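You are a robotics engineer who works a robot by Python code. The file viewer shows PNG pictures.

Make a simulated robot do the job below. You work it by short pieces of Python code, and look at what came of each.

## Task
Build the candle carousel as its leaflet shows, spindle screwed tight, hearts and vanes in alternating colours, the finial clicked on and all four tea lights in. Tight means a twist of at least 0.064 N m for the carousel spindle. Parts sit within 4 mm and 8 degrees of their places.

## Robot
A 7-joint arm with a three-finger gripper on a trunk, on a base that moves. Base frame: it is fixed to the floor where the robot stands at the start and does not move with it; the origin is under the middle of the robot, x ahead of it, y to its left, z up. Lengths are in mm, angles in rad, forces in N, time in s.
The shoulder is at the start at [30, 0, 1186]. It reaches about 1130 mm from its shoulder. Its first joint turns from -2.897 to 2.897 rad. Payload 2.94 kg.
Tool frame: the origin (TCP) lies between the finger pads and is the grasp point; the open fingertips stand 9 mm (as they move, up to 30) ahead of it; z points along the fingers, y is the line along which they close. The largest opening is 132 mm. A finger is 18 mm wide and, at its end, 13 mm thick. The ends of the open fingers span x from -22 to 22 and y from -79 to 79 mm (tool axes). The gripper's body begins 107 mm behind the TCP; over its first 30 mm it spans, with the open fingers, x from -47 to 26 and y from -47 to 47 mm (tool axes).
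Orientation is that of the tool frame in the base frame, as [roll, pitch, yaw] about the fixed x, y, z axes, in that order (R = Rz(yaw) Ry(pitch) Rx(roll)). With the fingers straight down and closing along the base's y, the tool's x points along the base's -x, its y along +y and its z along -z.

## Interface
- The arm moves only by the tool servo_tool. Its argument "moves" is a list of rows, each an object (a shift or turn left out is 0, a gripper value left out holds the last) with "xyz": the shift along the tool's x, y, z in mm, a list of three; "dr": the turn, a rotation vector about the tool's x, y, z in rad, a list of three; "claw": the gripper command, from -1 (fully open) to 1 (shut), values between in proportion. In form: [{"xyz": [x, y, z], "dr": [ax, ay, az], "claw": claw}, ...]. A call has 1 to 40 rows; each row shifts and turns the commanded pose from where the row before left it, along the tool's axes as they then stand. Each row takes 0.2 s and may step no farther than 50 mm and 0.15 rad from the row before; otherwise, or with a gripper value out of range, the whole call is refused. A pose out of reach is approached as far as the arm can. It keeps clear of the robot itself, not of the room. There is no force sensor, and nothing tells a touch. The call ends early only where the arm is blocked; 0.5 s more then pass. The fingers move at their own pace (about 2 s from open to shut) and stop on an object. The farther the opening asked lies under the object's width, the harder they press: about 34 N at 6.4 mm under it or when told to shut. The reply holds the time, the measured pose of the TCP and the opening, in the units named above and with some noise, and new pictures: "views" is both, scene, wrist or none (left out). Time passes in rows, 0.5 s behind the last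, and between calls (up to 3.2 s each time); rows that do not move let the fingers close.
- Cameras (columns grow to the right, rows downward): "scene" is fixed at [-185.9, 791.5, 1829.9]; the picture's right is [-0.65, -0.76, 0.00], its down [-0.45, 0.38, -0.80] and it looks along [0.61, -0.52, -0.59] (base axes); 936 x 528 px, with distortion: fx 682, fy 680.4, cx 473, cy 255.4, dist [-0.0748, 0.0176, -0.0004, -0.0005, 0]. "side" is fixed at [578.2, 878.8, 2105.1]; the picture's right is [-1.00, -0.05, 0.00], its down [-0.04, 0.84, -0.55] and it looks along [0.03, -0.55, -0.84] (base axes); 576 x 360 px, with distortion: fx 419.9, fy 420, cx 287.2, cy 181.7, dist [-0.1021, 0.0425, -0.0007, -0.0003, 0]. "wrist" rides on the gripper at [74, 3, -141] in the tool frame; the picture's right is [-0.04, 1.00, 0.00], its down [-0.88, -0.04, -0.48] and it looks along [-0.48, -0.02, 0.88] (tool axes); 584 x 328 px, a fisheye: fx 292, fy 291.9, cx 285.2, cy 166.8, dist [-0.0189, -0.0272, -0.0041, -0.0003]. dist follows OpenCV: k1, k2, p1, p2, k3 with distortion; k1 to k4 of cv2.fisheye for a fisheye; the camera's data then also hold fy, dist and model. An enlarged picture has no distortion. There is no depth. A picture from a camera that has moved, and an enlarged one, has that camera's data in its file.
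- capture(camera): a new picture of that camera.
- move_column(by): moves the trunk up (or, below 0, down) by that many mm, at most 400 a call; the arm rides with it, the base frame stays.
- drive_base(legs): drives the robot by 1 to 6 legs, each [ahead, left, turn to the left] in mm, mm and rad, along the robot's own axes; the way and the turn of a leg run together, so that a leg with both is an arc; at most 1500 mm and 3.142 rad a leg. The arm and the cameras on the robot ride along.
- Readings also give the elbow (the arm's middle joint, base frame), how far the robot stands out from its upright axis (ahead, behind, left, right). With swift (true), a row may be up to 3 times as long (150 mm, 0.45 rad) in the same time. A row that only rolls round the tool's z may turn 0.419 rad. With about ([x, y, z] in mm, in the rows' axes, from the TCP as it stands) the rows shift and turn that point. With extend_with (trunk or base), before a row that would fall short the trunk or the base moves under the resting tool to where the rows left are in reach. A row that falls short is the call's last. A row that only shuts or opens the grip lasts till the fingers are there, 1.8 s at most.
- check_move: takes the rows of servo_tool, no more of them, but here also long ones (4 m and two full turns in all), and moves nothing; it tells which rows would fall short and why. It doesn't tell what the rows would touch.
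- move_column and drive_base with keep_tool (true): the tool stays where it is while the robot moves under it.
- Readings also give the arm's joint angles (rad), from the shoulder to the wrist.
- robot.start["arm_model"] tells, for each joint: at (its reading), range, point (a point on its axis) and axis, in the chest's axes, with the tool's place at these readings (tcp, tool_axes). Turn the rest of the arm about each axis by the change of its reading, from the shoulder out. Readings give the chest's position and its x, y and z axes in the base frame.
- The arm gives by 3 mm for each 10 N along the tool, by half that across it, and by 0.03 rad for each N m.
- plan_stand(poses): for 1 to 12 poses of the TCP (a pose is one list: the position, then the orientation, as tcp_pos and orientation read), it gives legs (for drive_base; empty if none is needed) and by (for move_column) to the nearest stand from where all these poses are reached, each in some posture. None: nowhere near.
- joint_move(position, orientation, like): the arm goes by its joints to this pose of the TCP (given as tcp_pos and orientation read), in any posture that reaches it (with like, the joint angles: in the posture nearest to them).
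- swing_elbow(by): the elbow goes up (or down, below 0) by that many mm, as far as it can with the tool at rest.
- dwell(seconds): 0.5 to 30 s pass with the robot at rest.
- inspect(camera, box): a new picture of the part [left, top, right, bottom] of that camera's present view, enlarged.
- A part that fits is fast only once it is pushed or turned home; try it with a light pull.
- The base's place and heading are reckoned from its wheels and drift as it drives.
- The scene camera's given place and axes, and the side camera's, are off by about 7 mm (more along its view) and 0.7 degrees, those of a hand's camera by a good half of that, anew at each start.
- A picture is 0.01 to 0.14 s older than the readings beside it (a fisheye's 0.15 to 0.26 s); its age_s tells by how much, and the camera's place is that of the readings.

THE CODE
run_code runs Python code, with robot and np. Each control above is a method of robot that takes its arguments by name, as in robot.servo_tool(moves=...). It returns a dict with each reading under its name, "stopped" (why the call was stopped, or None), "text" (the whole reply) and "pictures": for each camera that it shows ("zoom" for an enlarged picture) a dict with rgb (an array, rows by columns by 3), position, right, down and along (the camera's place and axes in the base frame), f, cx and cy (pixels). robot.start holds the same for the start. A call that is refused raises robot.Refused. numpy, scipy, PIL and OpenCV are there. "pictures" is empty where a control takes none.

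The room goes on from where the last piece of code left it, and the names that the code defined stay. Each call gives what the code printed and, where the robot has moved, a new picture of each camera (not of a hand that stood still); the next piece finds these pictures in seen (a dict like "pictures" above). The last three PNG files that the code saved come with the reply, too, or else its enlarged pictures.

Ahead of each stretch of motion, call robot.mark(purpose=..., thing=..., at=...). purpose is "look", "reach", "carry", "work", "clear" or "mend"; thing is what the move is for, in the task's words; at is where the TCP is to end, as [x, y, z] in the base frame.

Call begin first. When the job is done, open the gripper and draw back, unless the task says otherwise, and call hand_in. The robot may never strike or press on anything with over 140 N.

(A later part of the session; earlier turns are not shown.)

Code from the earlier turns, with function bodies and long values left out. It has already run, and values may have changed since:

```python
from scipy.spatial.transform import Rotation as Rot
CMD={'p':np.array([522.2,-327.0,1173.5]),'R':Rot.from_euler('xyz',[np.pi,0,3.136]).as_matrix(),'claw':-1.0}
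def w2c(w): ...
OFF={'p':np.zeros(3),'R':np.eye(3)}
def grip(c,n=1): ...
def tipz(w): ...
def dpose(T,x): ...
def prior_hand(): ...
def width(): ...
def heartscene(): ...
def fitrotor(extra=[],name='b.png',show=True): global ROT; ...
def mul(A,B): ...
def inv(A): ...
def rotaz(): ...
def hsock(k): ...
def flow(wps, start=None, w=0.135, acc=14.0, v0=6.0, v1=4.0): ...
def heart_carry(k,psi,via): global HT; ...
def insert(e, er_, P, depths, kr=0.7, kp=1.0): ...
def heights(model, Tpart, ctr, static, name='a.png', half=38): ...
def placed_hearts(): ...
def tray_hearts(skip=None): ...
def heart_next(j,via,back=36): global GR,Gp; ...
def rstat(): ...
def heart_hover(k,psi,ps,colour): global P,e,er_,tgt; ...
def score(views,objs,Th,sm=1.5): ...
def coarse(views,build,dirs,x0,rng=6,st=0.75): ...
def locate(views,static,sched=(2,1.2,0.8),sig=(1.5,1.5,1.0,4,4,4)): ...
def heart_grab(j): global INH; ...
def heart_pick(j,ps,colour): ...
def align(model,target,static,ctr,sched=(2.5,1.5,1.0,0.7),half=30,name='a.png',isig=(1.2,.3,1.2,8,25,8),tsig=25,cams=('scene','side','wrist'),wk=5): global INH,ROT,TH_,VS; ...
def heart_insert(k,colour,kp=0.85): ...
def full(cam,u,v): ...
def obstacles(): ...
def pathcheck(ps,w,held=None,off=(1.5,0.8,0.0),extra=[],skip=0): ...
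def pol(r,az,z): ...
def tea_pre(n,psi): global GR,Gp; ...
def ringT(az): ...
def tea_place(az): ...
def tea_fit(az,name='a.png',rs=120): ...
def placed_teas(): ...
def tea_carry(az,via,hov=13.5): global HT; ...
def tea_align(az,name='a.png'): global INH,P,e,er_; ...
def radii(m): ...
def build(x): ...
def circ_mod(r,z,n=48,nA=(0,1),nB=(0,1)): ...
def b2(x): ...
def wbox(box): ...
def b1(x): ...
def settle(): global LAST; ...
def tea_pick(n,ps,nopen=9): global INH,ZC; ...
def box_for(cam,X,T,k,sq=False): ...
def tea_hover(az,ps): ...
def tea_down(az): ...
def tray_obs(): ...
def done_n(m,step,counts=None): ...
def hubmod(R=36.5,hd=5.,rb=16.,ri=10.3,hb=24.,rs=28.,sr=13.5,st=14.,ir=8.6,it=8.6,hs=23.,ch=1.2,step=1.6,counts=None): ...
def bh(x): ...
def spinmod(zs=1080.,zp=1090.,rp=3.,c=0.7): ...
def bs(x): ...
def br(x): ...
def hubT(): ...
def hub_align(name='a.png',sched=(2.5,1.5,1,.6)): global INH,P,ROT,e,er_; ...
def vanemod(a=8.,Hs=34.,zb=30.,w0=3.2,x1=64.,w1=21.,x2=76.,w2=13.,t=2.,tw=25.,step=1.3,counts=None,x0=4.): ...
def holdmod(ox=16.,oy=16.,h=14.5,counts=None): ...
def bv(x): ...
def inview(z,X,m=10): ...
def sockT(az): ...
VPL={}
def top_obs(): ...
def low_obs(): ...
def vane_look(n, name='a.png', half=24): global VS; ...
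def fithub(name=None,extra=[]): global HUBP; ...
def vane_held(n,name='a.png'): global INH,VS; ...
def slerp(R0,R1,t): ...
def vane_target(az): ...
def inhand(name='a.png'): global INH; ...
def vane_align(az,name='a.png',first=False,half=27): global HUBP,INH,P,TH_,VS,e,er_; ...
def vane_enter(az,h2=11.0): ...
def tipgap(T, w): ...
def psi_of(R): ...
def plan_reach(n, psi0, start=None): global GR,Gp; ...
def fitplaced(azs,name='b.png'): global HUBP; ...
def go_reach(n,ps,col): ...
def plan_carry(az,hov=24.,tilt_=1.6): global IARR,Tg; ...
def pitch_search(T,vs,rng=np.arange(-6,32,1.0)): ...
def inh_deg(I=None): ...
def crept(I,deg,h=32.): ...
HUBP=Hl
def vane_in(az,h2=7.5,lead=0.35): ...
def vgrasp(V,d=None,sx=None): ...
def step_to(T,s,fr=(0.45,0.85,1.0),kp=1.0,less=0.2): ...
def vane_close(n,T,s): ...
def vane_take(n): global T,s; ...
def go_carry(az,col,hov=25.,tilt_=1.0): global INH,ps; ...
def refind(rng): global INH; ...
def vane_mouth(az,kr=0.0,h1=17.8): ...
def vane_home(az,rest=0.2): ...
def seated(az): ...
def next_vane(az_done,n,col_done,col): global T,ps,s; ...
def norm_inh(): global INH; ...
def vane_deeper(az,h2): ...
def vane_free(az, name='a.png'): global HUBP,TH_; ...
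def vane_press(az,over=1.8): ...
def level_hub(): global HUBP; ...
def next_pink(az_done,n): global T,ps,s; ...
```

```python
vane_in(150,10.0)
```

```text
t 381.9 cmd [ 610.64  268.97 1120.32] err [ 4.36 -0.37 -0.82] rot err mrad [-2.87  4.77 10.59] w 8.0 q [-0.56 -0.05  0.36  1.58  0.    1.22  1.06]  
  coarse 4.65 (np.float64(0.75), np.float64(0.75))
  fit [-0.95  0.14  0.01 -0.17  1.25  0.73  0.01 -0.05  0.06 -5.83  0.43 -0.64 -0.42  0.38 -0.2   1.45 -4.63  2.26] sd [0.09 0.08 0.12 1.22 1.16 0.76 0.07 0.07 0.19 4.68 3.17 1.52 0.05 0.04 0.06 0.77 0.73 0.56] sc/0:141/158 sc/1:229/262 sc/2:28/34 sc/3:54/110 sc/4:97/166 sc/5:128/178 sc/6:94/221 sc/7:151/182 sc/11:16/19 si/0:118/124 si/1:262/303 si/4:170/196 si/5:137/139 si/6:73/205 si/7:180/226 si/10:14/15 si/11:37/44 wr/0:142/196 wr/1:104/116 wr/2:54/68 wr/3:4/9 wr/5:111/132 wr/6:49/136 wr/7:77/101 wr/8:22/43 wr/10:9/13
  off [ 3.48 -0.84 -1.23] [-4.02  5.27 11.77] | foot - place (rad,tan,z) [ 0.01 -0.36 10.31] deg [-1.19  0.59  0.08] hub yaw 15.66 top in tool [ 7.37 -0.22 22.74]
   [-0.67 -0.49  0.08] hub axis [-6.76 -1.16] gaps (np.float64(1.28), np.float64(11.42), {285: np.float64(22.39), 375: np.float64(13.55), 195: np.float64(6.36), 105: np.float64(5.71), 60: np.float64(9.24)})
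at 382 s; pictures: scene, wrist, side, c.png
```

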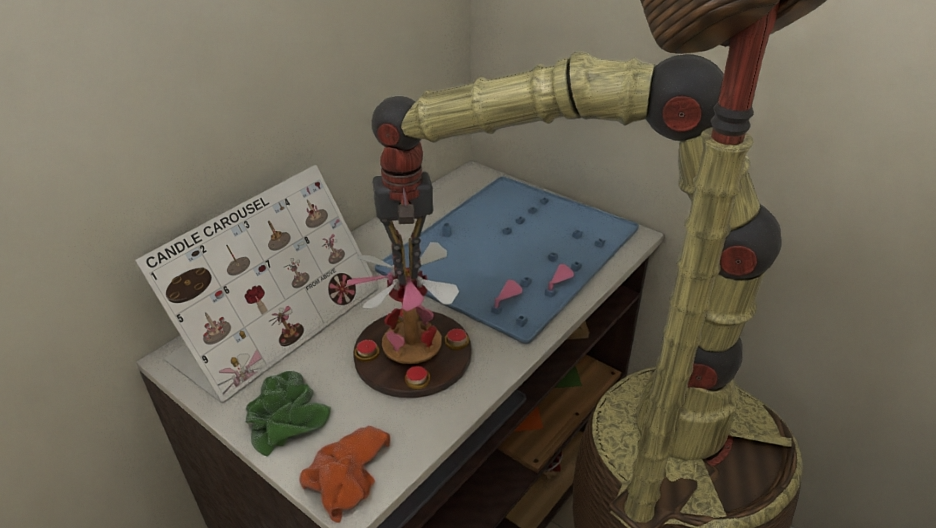

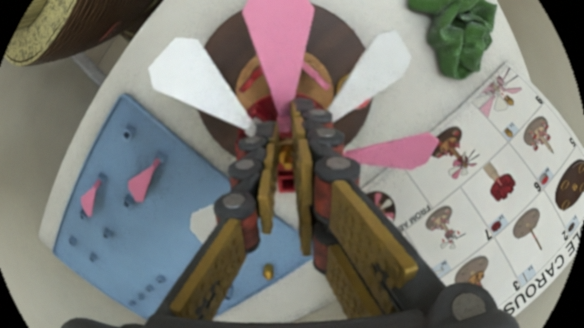

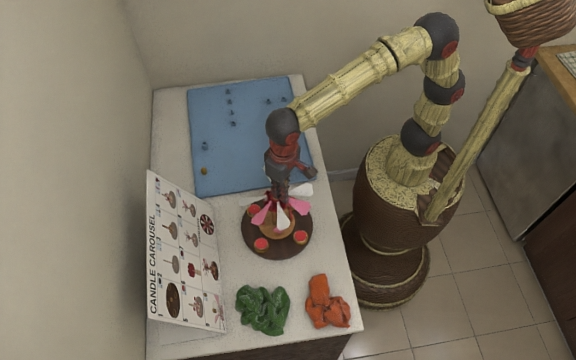

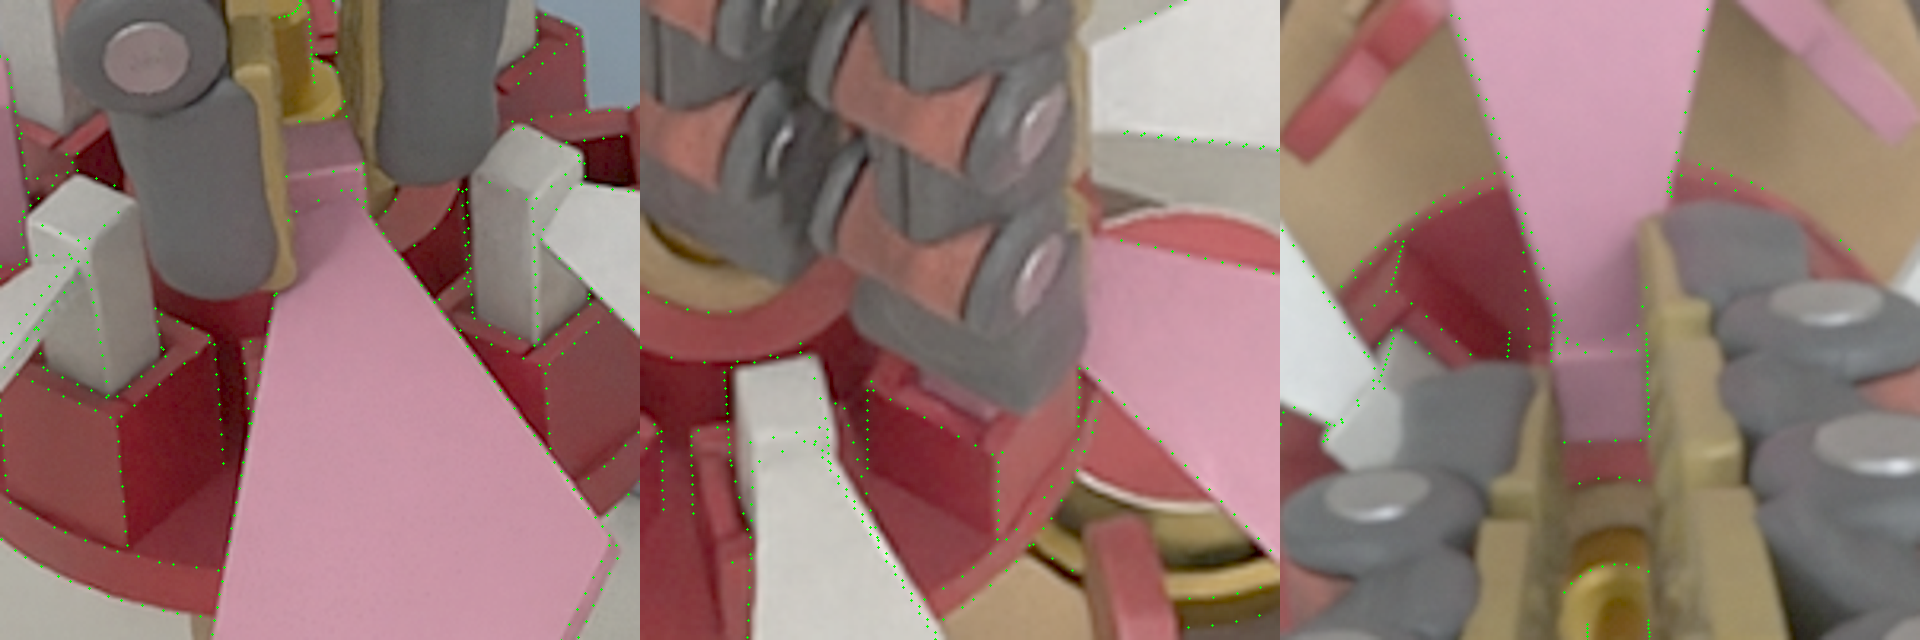

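```python
vane_deeper(150,6.5)
```

```text
t 383.1 cmd [ 610.63  268.84 1116.51] err [ 3.87 -0.04 -2.21] rot err mrad [-2.87  4.77 10.59] w 8.0 q [-0.56 -0.05  0.37  1.59  0.    1.22  1.06]  
  coarse 4.62 (np.float64(0.0), np.float64(0.0))
  fit [ -0.61  -0.43  -0.08   0.49   1.01   0.84  -0.02   0.05   0.01  -1.7    0.76  -0.58   0.19  -0.08  -0.15  -2.77   4.11 -10.25] sd [0.09 0.09 0.12 1.36 1.25 0.81 0.07 0.07 0.19 4.76 3.2  1.51 0.05 0.05 0.06 0.85 0.79 0.61] sc/0:142/158 sc/1:195/257 sc/2:29/37 sc/3:42/109 sc/4:133/163 sc/5:121/173 sc/6:54/214 sc/7:128/170 sc/11:18/19 si/0:118/124 si/1:241/282 si/4:173/196 si/5:137/137 si/6:65/204 si/7:167/226 si/10:14/15 si/11:32/42 wr/0:144/194 wr/1:94/108 wr/2:50/67 wr/3:4/9 wr/5:119/131 wr/6:60/134 wr/7:71/89 wr/8:20/43 wr/10:7/10
  off [ 3.97 -0.76 -1.9 ] [-3.09  5.45 11.57] | foot - place (rad,tan,z) [-0.13 -0.29  5.92] deg [-1.59  0.63  0.69] hub yaw 15.07 top in tool [ 7.35 -0.18 22.76]
   [-0.77 -0.45  0.04] hub axis [-2.65  1.66] gaps (np.float64(0.69), np.float64(7.13), {285: np.float64(21.87), 375: np.float64(13.43), 195: np.float64(2.03), 105: np.float64(1.79), 60: np.float64(9.06)}) (np.float64(3.09), np.float64(6.52), {285: np.float64(20.09), 375: np.float64(11.68), 195: np.float64(1.32), 105: np.float64(1.18), 60: np.float64(6.57)})
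at 384 s; pictures: scene, wrist, side, c.png
```

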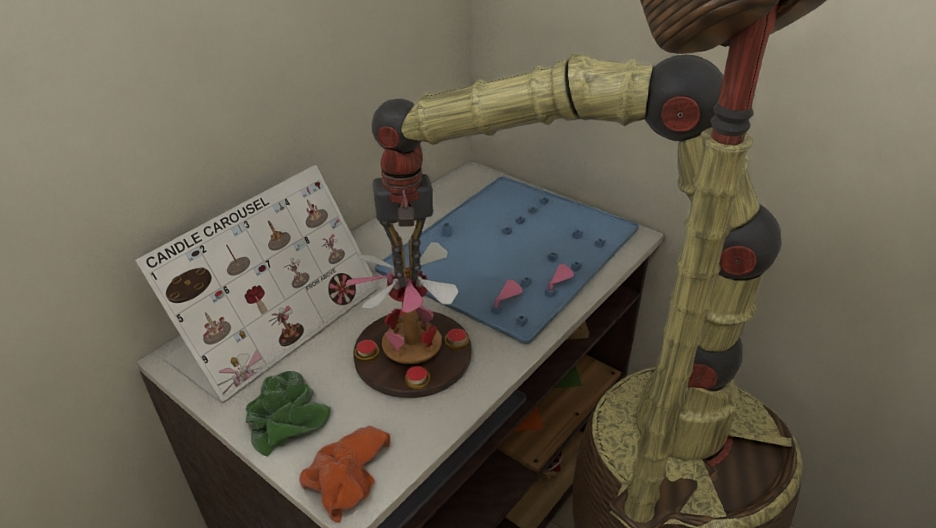

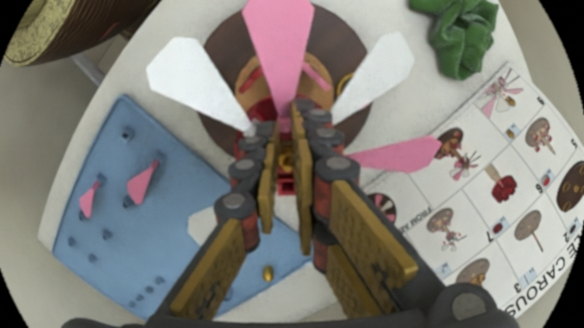

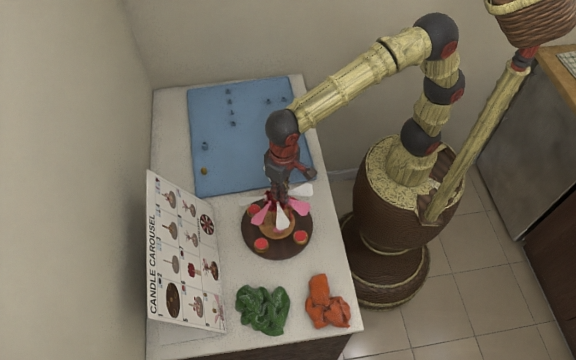

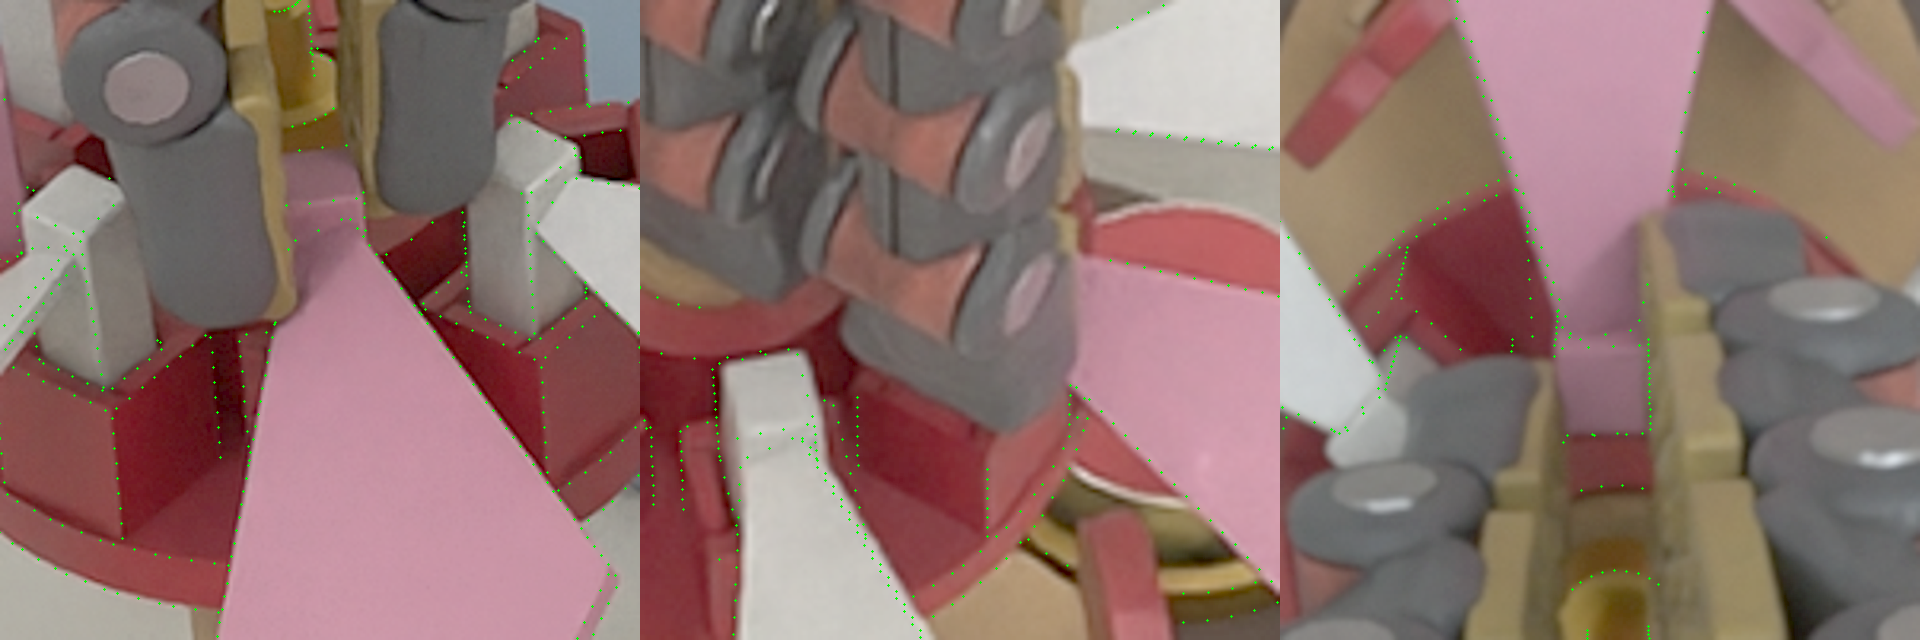

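```python
robot.mark(purpose='clear',thing='pink vane',at=list(CMD['p']+OFF['p']))
grip(w2c(12.5));settle();h=vane_free(150)
```

```text
t 384.4 cmd [ 610.63  268.84 1116.51] err [ 4.17  0.76 -0.31] rot err mrad [-6.44  4.54  0.56] w 12.8 q [-0.56 -0.04  0.36  1.58  0.    1.22  1.07]  
  search (np.float64(4.5626964703080235), np.float64(4.75), np.int64(96)) foot [-0.72 -0.26  3.34] deg [-0.12  4.45 -0.42] off [ 4.45 -0.41 -1.68] hub yaw 15.21
at 385 s; pictures: scene, wrist, side, a.png
```

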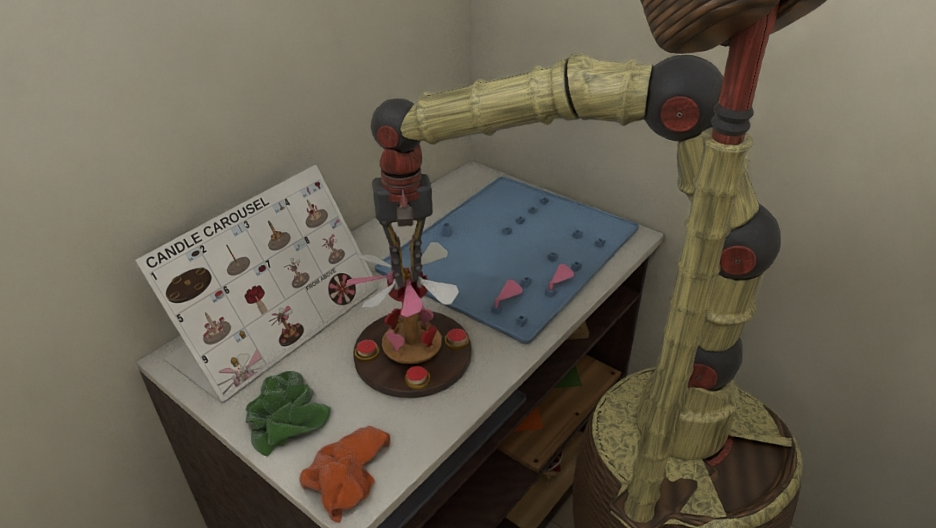

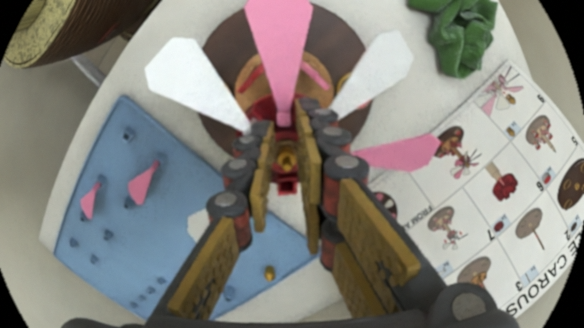

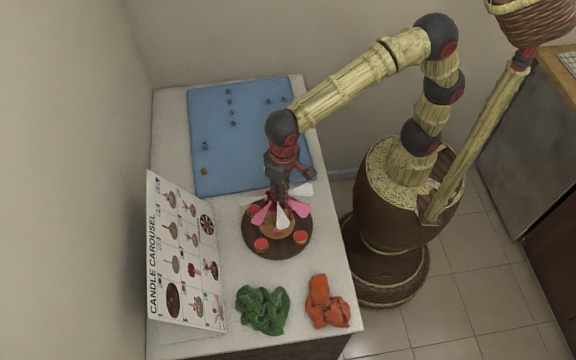

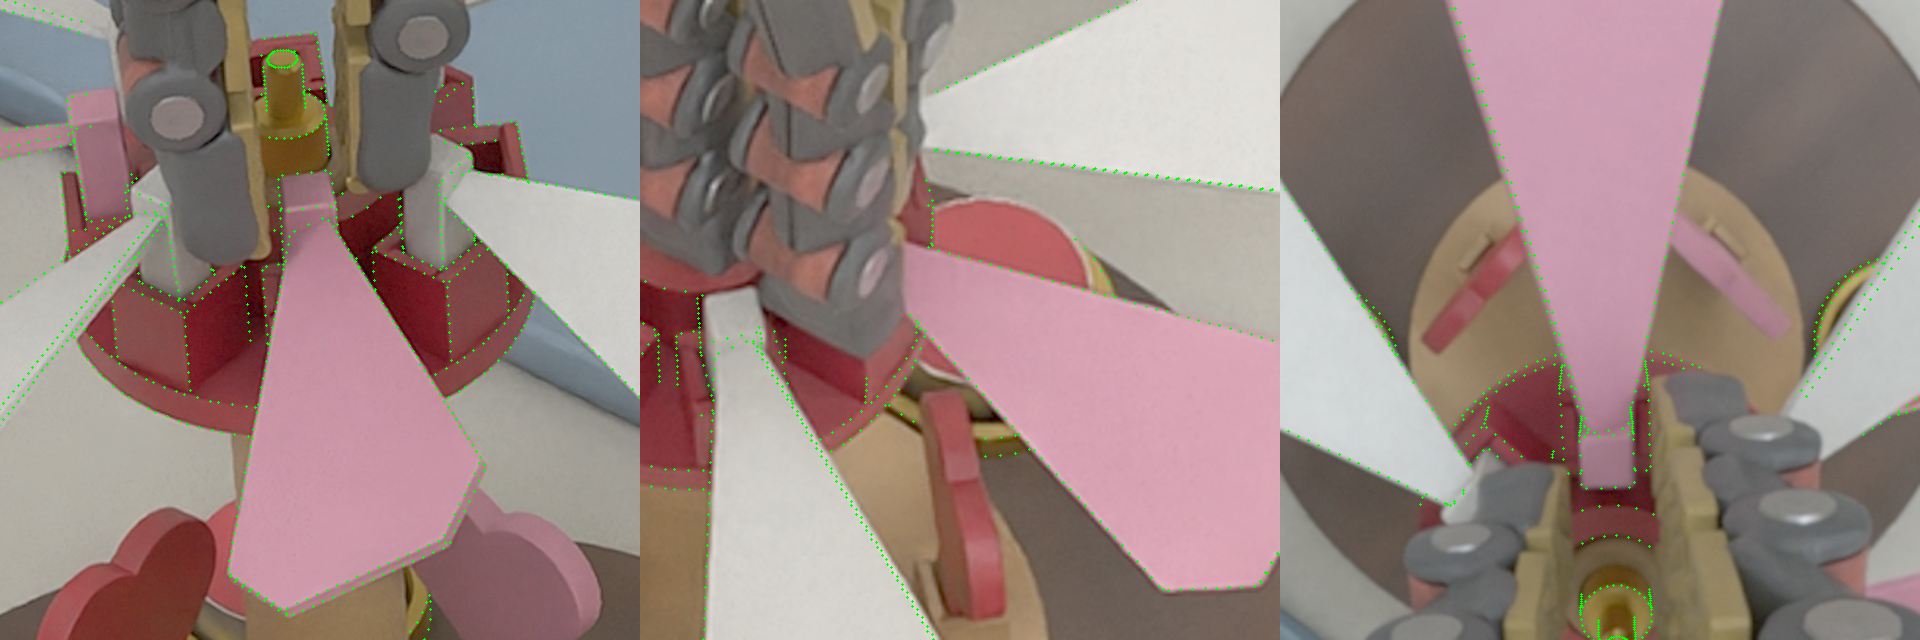

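```python
h=vane_press(150)
```

```text
tips now [-1.2  -0.44 35.31] up 4.1 end dz -4.7 gaps (np.float64(1.91), np.float64(5.14), {285: np.float64(27.21), 375: np.float64(13.49), 195: np.float64(2.15), 105: np.float64(-0.26), 60: np.float64(7.51), 150: np.float64(-2.99)})
t 387.4 cmd [ 609.92  272.43 1111.83] err [3.78 0.57 1.37] rot err mrad [ 0.87 -0.8   2.65] w 3.3 q [-0.56 -0.05  0.37  1.59  0.    1.2   1.08]  
  search (np.float64(2.0189274759227533), np.float64(-0.5), np.int64(120)) foot [-0.74 -0.02  0.77] deg [1.59 1.93 0.1 ] off [ 3.41 -0.37  1.  ] hub yaw 14.66
at 388 s; pictures: scene, wrist, side, a.png
```

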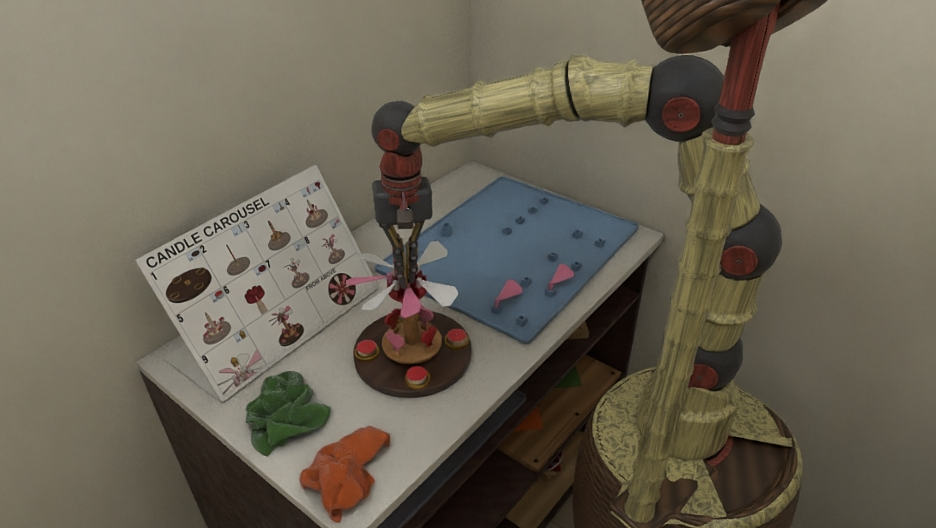

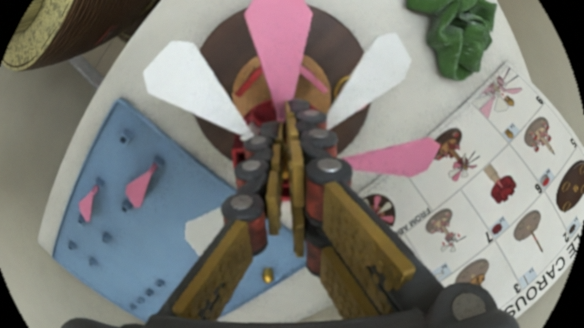

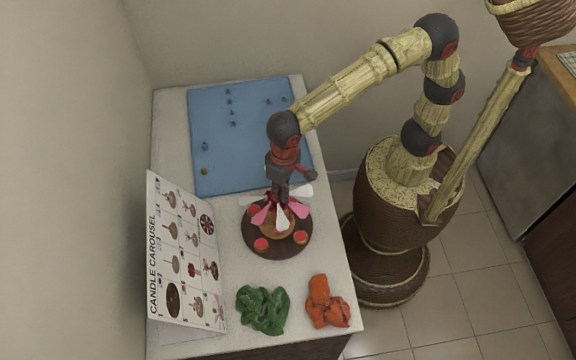

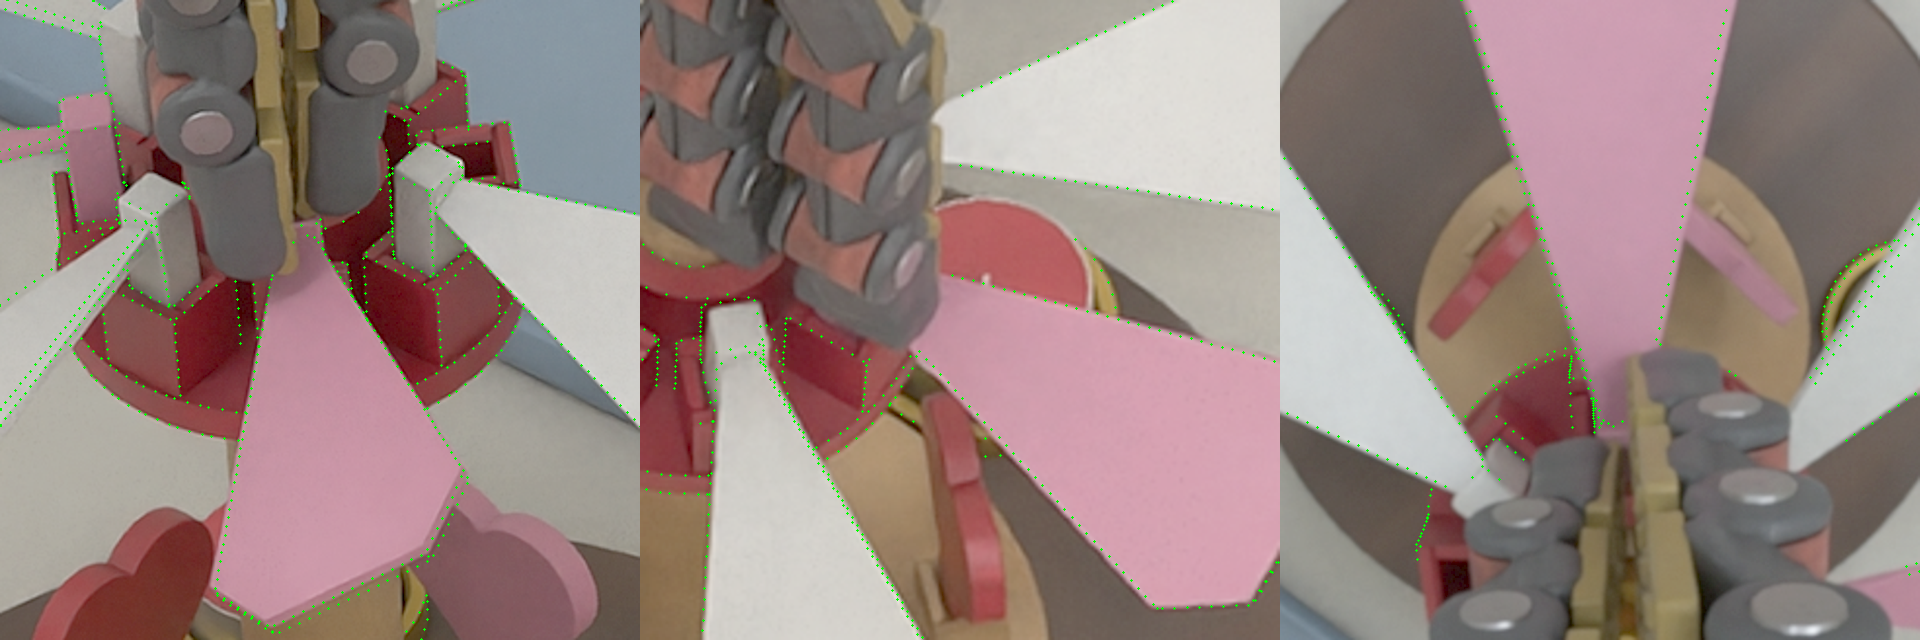

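```python
St=sockT(150)
print('tips',St[1].T@(TH_[0]+TH_[1]@[6.5,-0.2,tipz(width())]-St[0]),tipgap(TH_,width()),HUBP[0],1000*HUBP[1][:2,2])
for a in VPL:
    S_=sockT(a);print(a,S_[1].T@(VPL[a][0]-S_[0]),np.degrees(Rot.from_matrix(S_[1].T@VPL[a][1]).as_rotvec()))
fitplaced([150,105,195,60])
```

```text
tips [ 0.56 -1.56 35.8 ] (np.float64(0.4), np.float64(6.59), {285: np.float64(26.93), 375: np.float64(15.42), 195: np.float64(2.1), 105: np.float64(1.93), 60: np.float64(10.84), 150: np.float64(0.78)}) [ 633.96  258.33 1046.68] [-42.23  24.12]
285 [-0.59 -0.39 -0.23] [-0.69  2.82  0.06]
375 [-0.53 -0.02 -0.51] [ 0.38  2.63 -0.01]
195 [-0.29  0.04 -0.73] [ 1.24  1.85 -0.62]
105 [-0.6   0.15 -0.06] [1.73 2.73 0.02]
60 [-0.51 -0.39 -0.66] [-0.12  2.96 -0.16]
150 [-0.74 -0.02  0.77] [1.59 1.93 0.1 ]
  hub [ 633.84  258.26 1046.79] yaw 14.29 axis [-32.62  27.98]
  vane 150 [-0.88 -0.12 -0.38] deg [0.59 0.99 0.03]
  vane 105 [-0.7   0.02 -0.59] deg [-0.42  3.65  0.11]
  vane 195 [-0.4   0.1  -0.94] deg [ 0.41  2.83 -0.62]
  vane 60 [-0.4  -0.48 -0.49] deg [-0.84  2.56  0.1 ]
at 388 s; pictures: b.png
```

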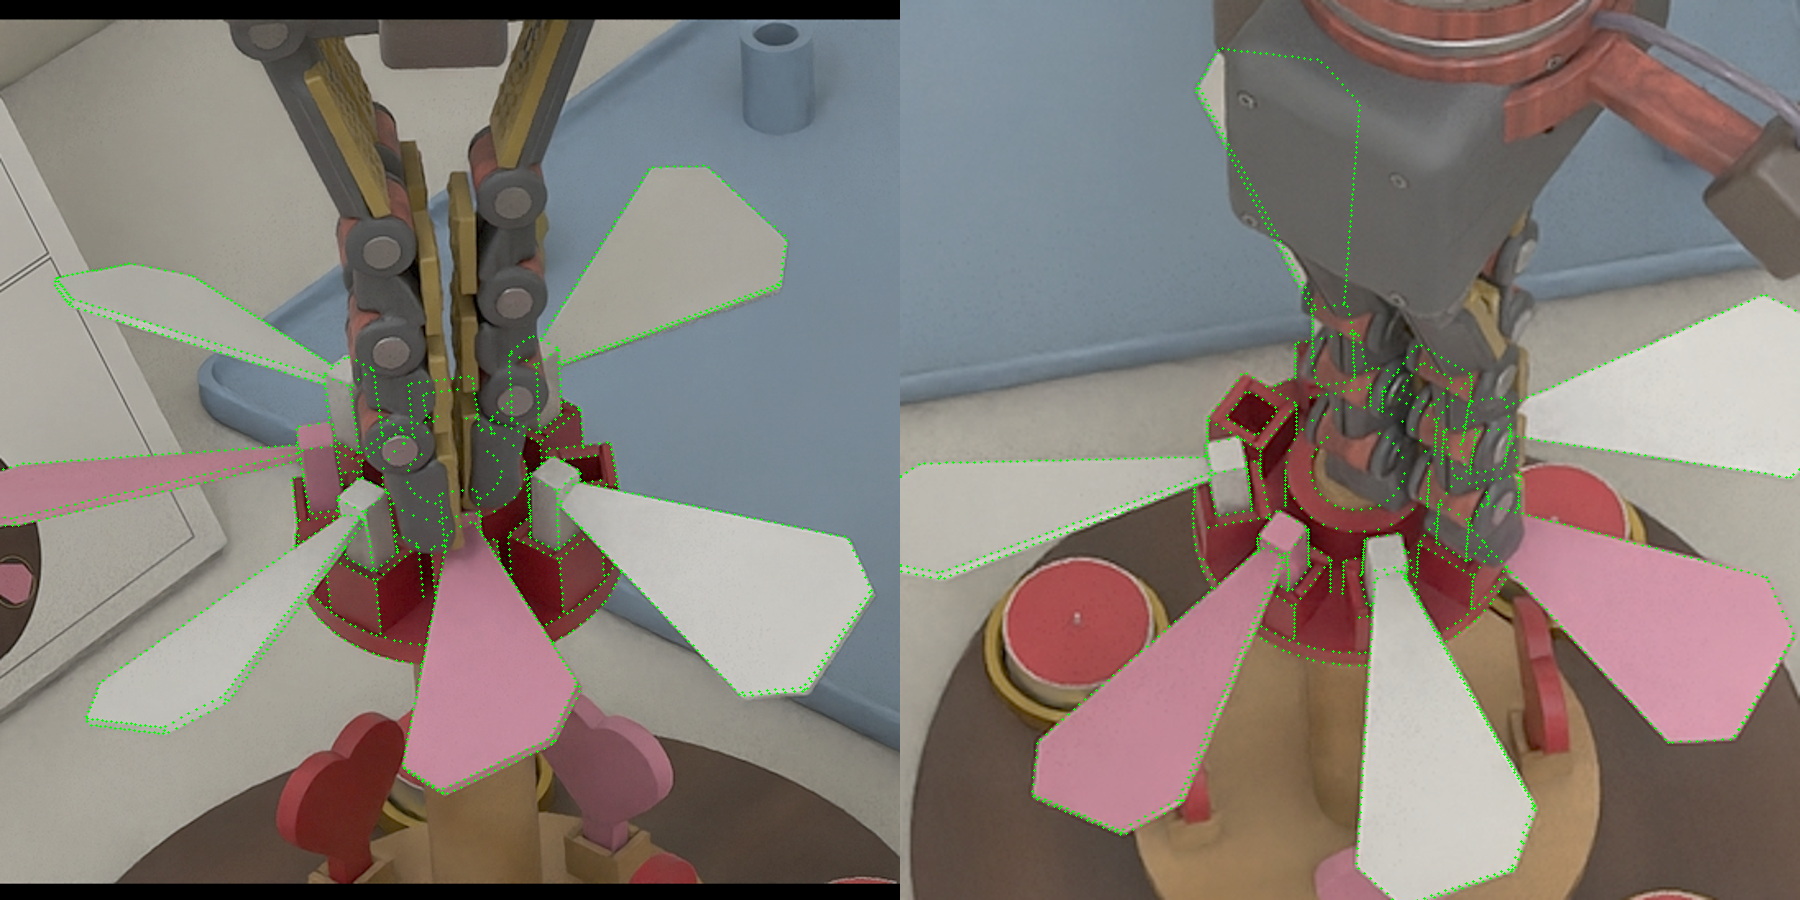

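```python
next_pink(150,'F2')
```

```text
clearance {'rotor': (18.5, 0), 'spindle': (2.5, 0), 'vaneB1': (26.0, 22), 'hub': (19.7, 0), 'spin2': (2.2, 0), 'v285': (20.9, 1), 'v375': (14.4, 0), 'v195': (4.5, 0), 'v105': (4.7, 0), 'v60': (7.1, 0), 'v150': (4.1, 0), 'vaneF2': (4.0, 22)} rows 23
t 393.6 cmd [579.41 -73.2  951.22] err [ 5.79 -0.5   0.28] rot err mrad [-0.05  2.06  2.09] w 16.1 q [ 0.22 -0.18  0.58  1.91  0.09  0.86 -2.08]  
  hub [ 634.11  257.59 1046.62] yaw 13.87 axis [15.07 -2.51]
  vane 150 [-0.9  -0.24 -1.01] deg [-1.19  3.75  0.05]
  coarse 2.42 (np.float64(-1.5), np.float64(-0.75))
  fit [-0.8  -1.02  0.02  5.13  2.24 -0.28] sd [0.12 0.13 0.2  2.38 2.42 0.74] wr/0:147/199 wr/1:24/50 wr/2:49/73 wr/3:29/52 wr/7:67/93
  off [ 4.5  -1.65 -0.09] [6.12 4.21 2.55] | stem top in tool [ 4.98 -0.05 32.1 ] tip 28.0
at 394 s; pictures: scene, wrist, side, b.png, a.png
```

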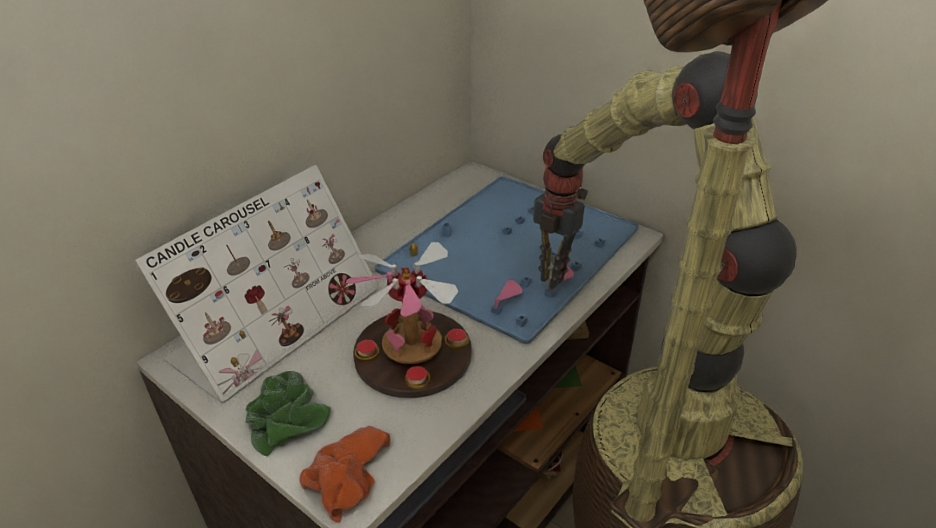

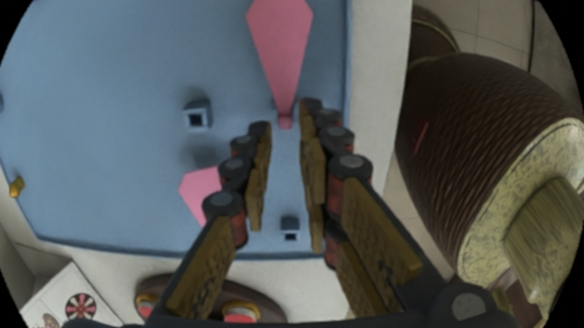

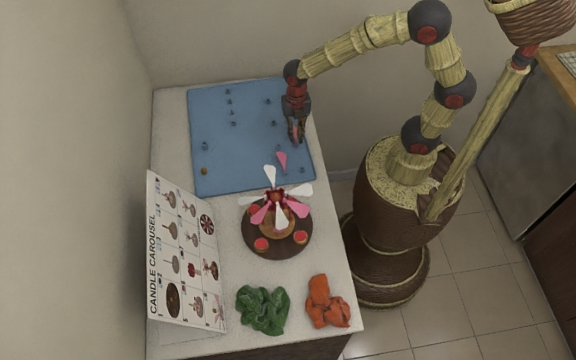

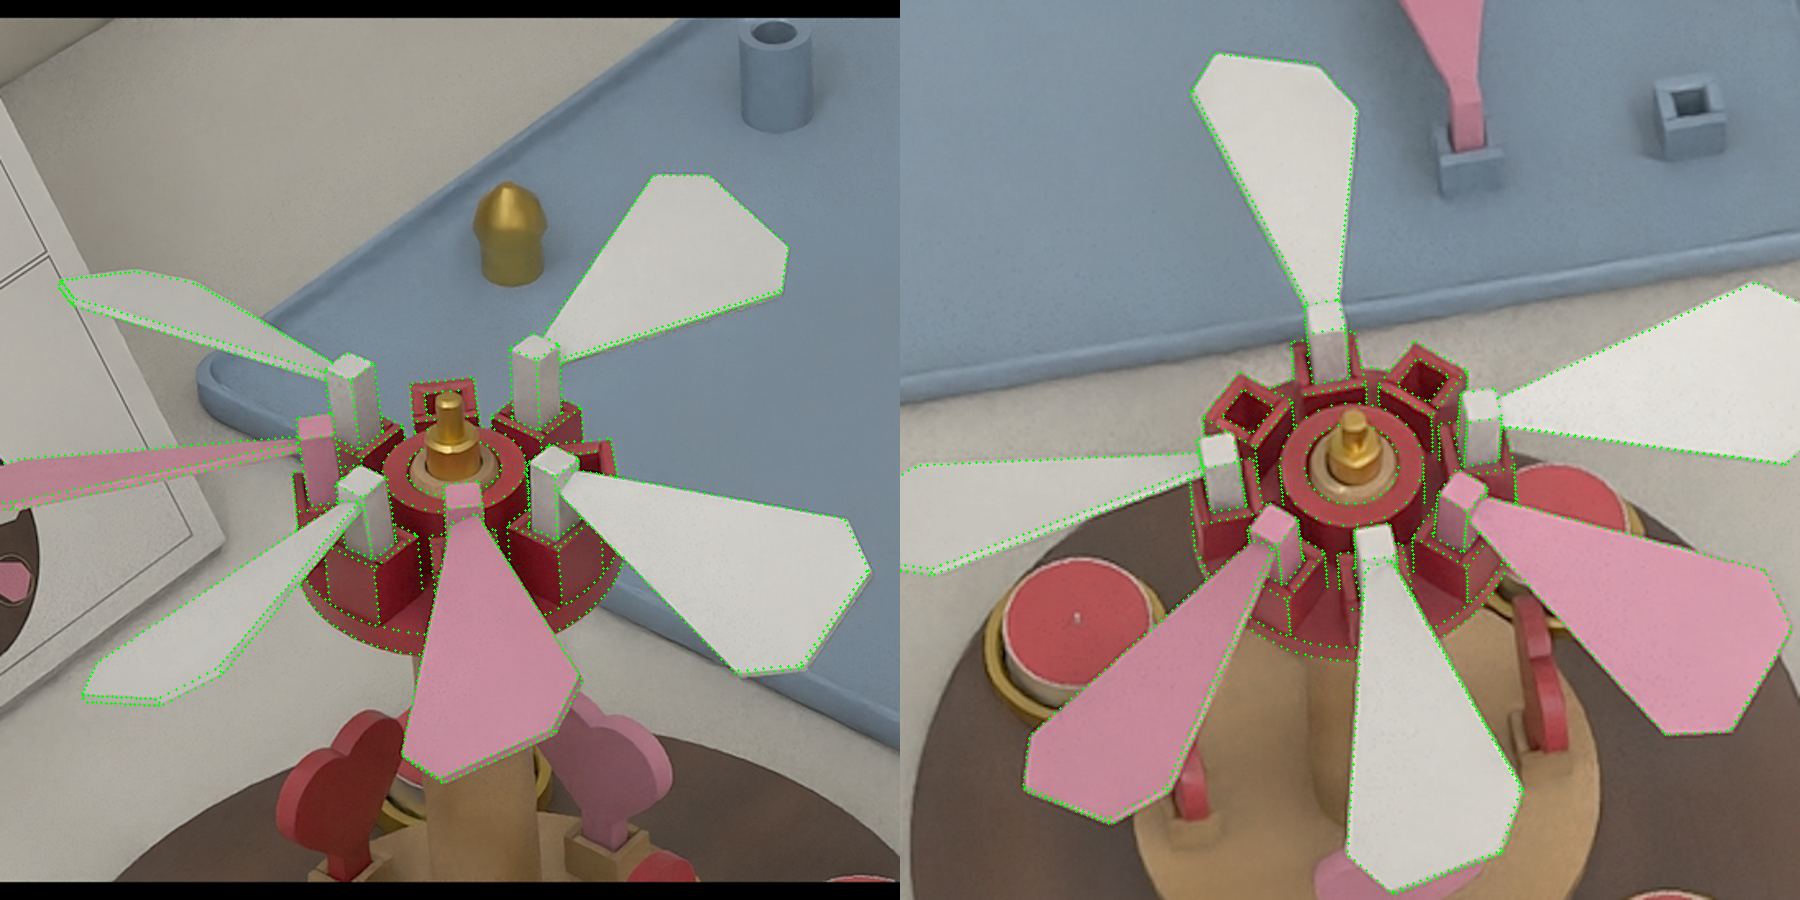

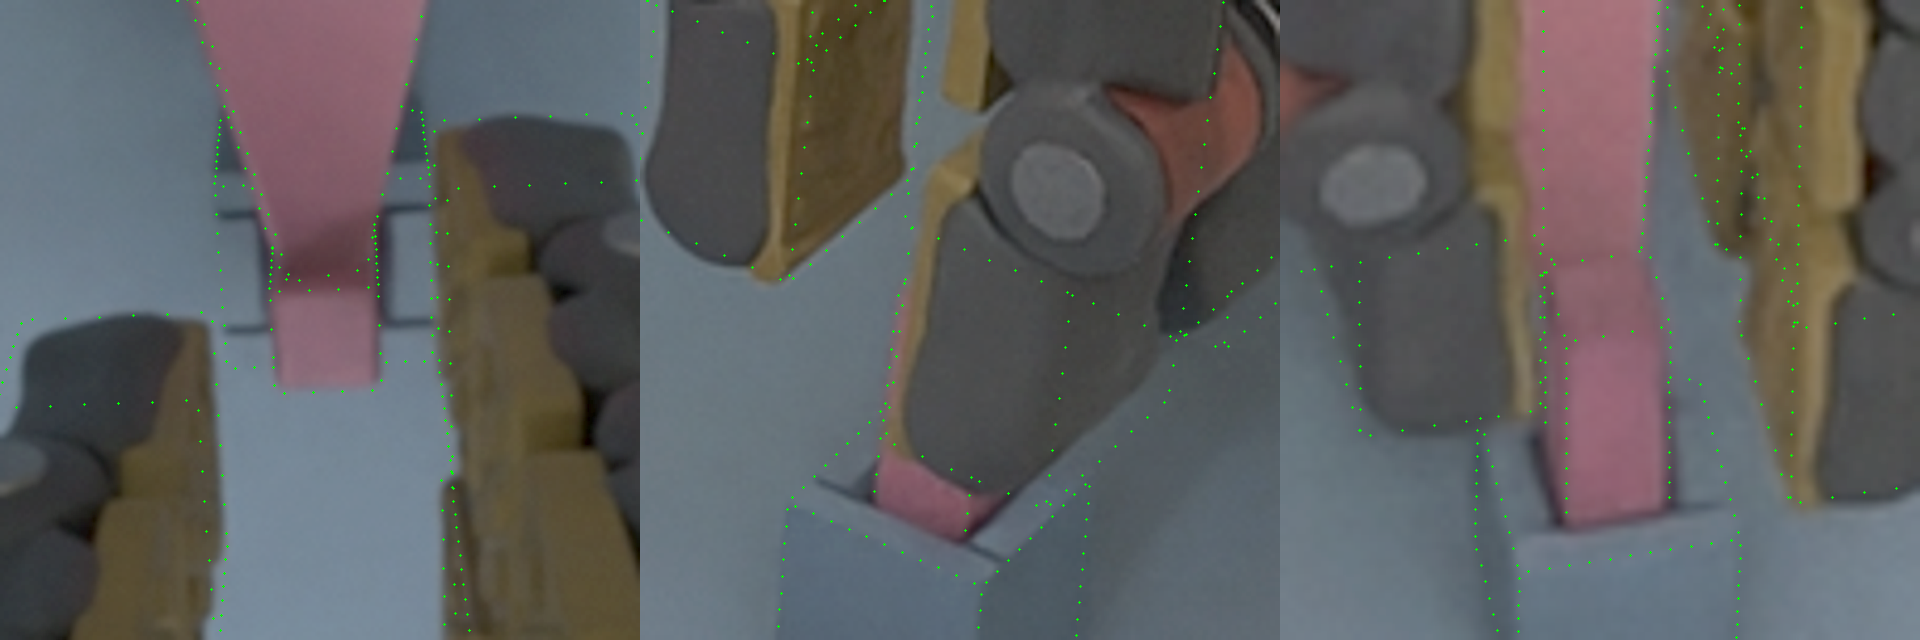

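```python
fitplaced(list(VPL),'c.png')
vane_take('F2')
```

```text
hub [ 634.29  257.64 1046.36] yaw 13.91 axis [ 6.23 -1.18]
  vane 285 [-0.62 -0.51 -0.04] deg [-0.64  2.77  0.15]
  vane 375 [-0.58 -0.07 -0.39] deg [ 0.04  2.49 -0.12]
  vane 195 [-0.27  0.12 -1.  ] deg [-0.6   2.01 -0.6 ]
  vane 105 [-0.64  0.11 -0.62] deg [ 0.16  2.91 -0.04]
  vane 60 [-0.37 -0.47 -0.61] deg [-0.51  2.64  0.15]
  vane 150 [-0.91 -0.24 -0.56] deg [-1.22  3.33  0.  ]
t 394.9 cmd [578.14 -71.18 941.56] err [ 4.86 -0.22  0.24] rot err mrad [-0.05  2.06  2.09] w 16.1 q [ 0.21 -0.17  0.59  1.92  0.09  0.84 -2.08]  
  coarse 2.42 (np.float64(0.0), np.float64(-0.75))
  fit [-0.14 -1.06  0.57  4.51  2.15  0.25] sd [0.1  0.11 0.19 2.3  2.35 0.72] wr/0:145/199 wr/1:30/52 wr/2:45/70 wr/3:27/46 wr/7:63/93
  off [ 4.49 -2.16  0.52] [5.54 4.06 2.53] | stem top in tool [ 6.04 -0.93 22.94] tip 28.0
t 396.5 cmd [578.58 -70.59 940.82] err [ 5.72 -0.21 -0.42] rot err mrad [-0.05  2.06  2.09] w 7.8 q [ 0.21 -0.17  0.59  1.92  0.09  0.83 -2.08]  
  fit [-0.56 -1.66  0.69  5.55  4.53  1.31 -0.09 -0.07  0.05  3.57 -1.18 14.12] sd [0.13 0.2  0.22 2.41 2.49 1.23 0.12 0.19 0.3  5.46 9.3  2.12] wr/0:157/191 wr/1:29/67 wr/2:22/38 wr/3:10/17 wr/7:69/93 sc/0:34/48 sc/1:133/201 sc/2:61/86 sc/3:36/51 sc/4:70/93 sc/5:52/66 sc/6:68/84 sc/7:77/93 si/0:32/34 si/1:127/168 si/2:16/30 si/3:40/49 si/7:59/73 si/8:47/73
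  stem top in tool [ 6.9  -0.18 21.35] turn in hand (deg) [ 0.16 -0.37 -0.65] w 7.8
at 397 s; pictures: scene, wrist, side, c.png, a.png, b.png
```

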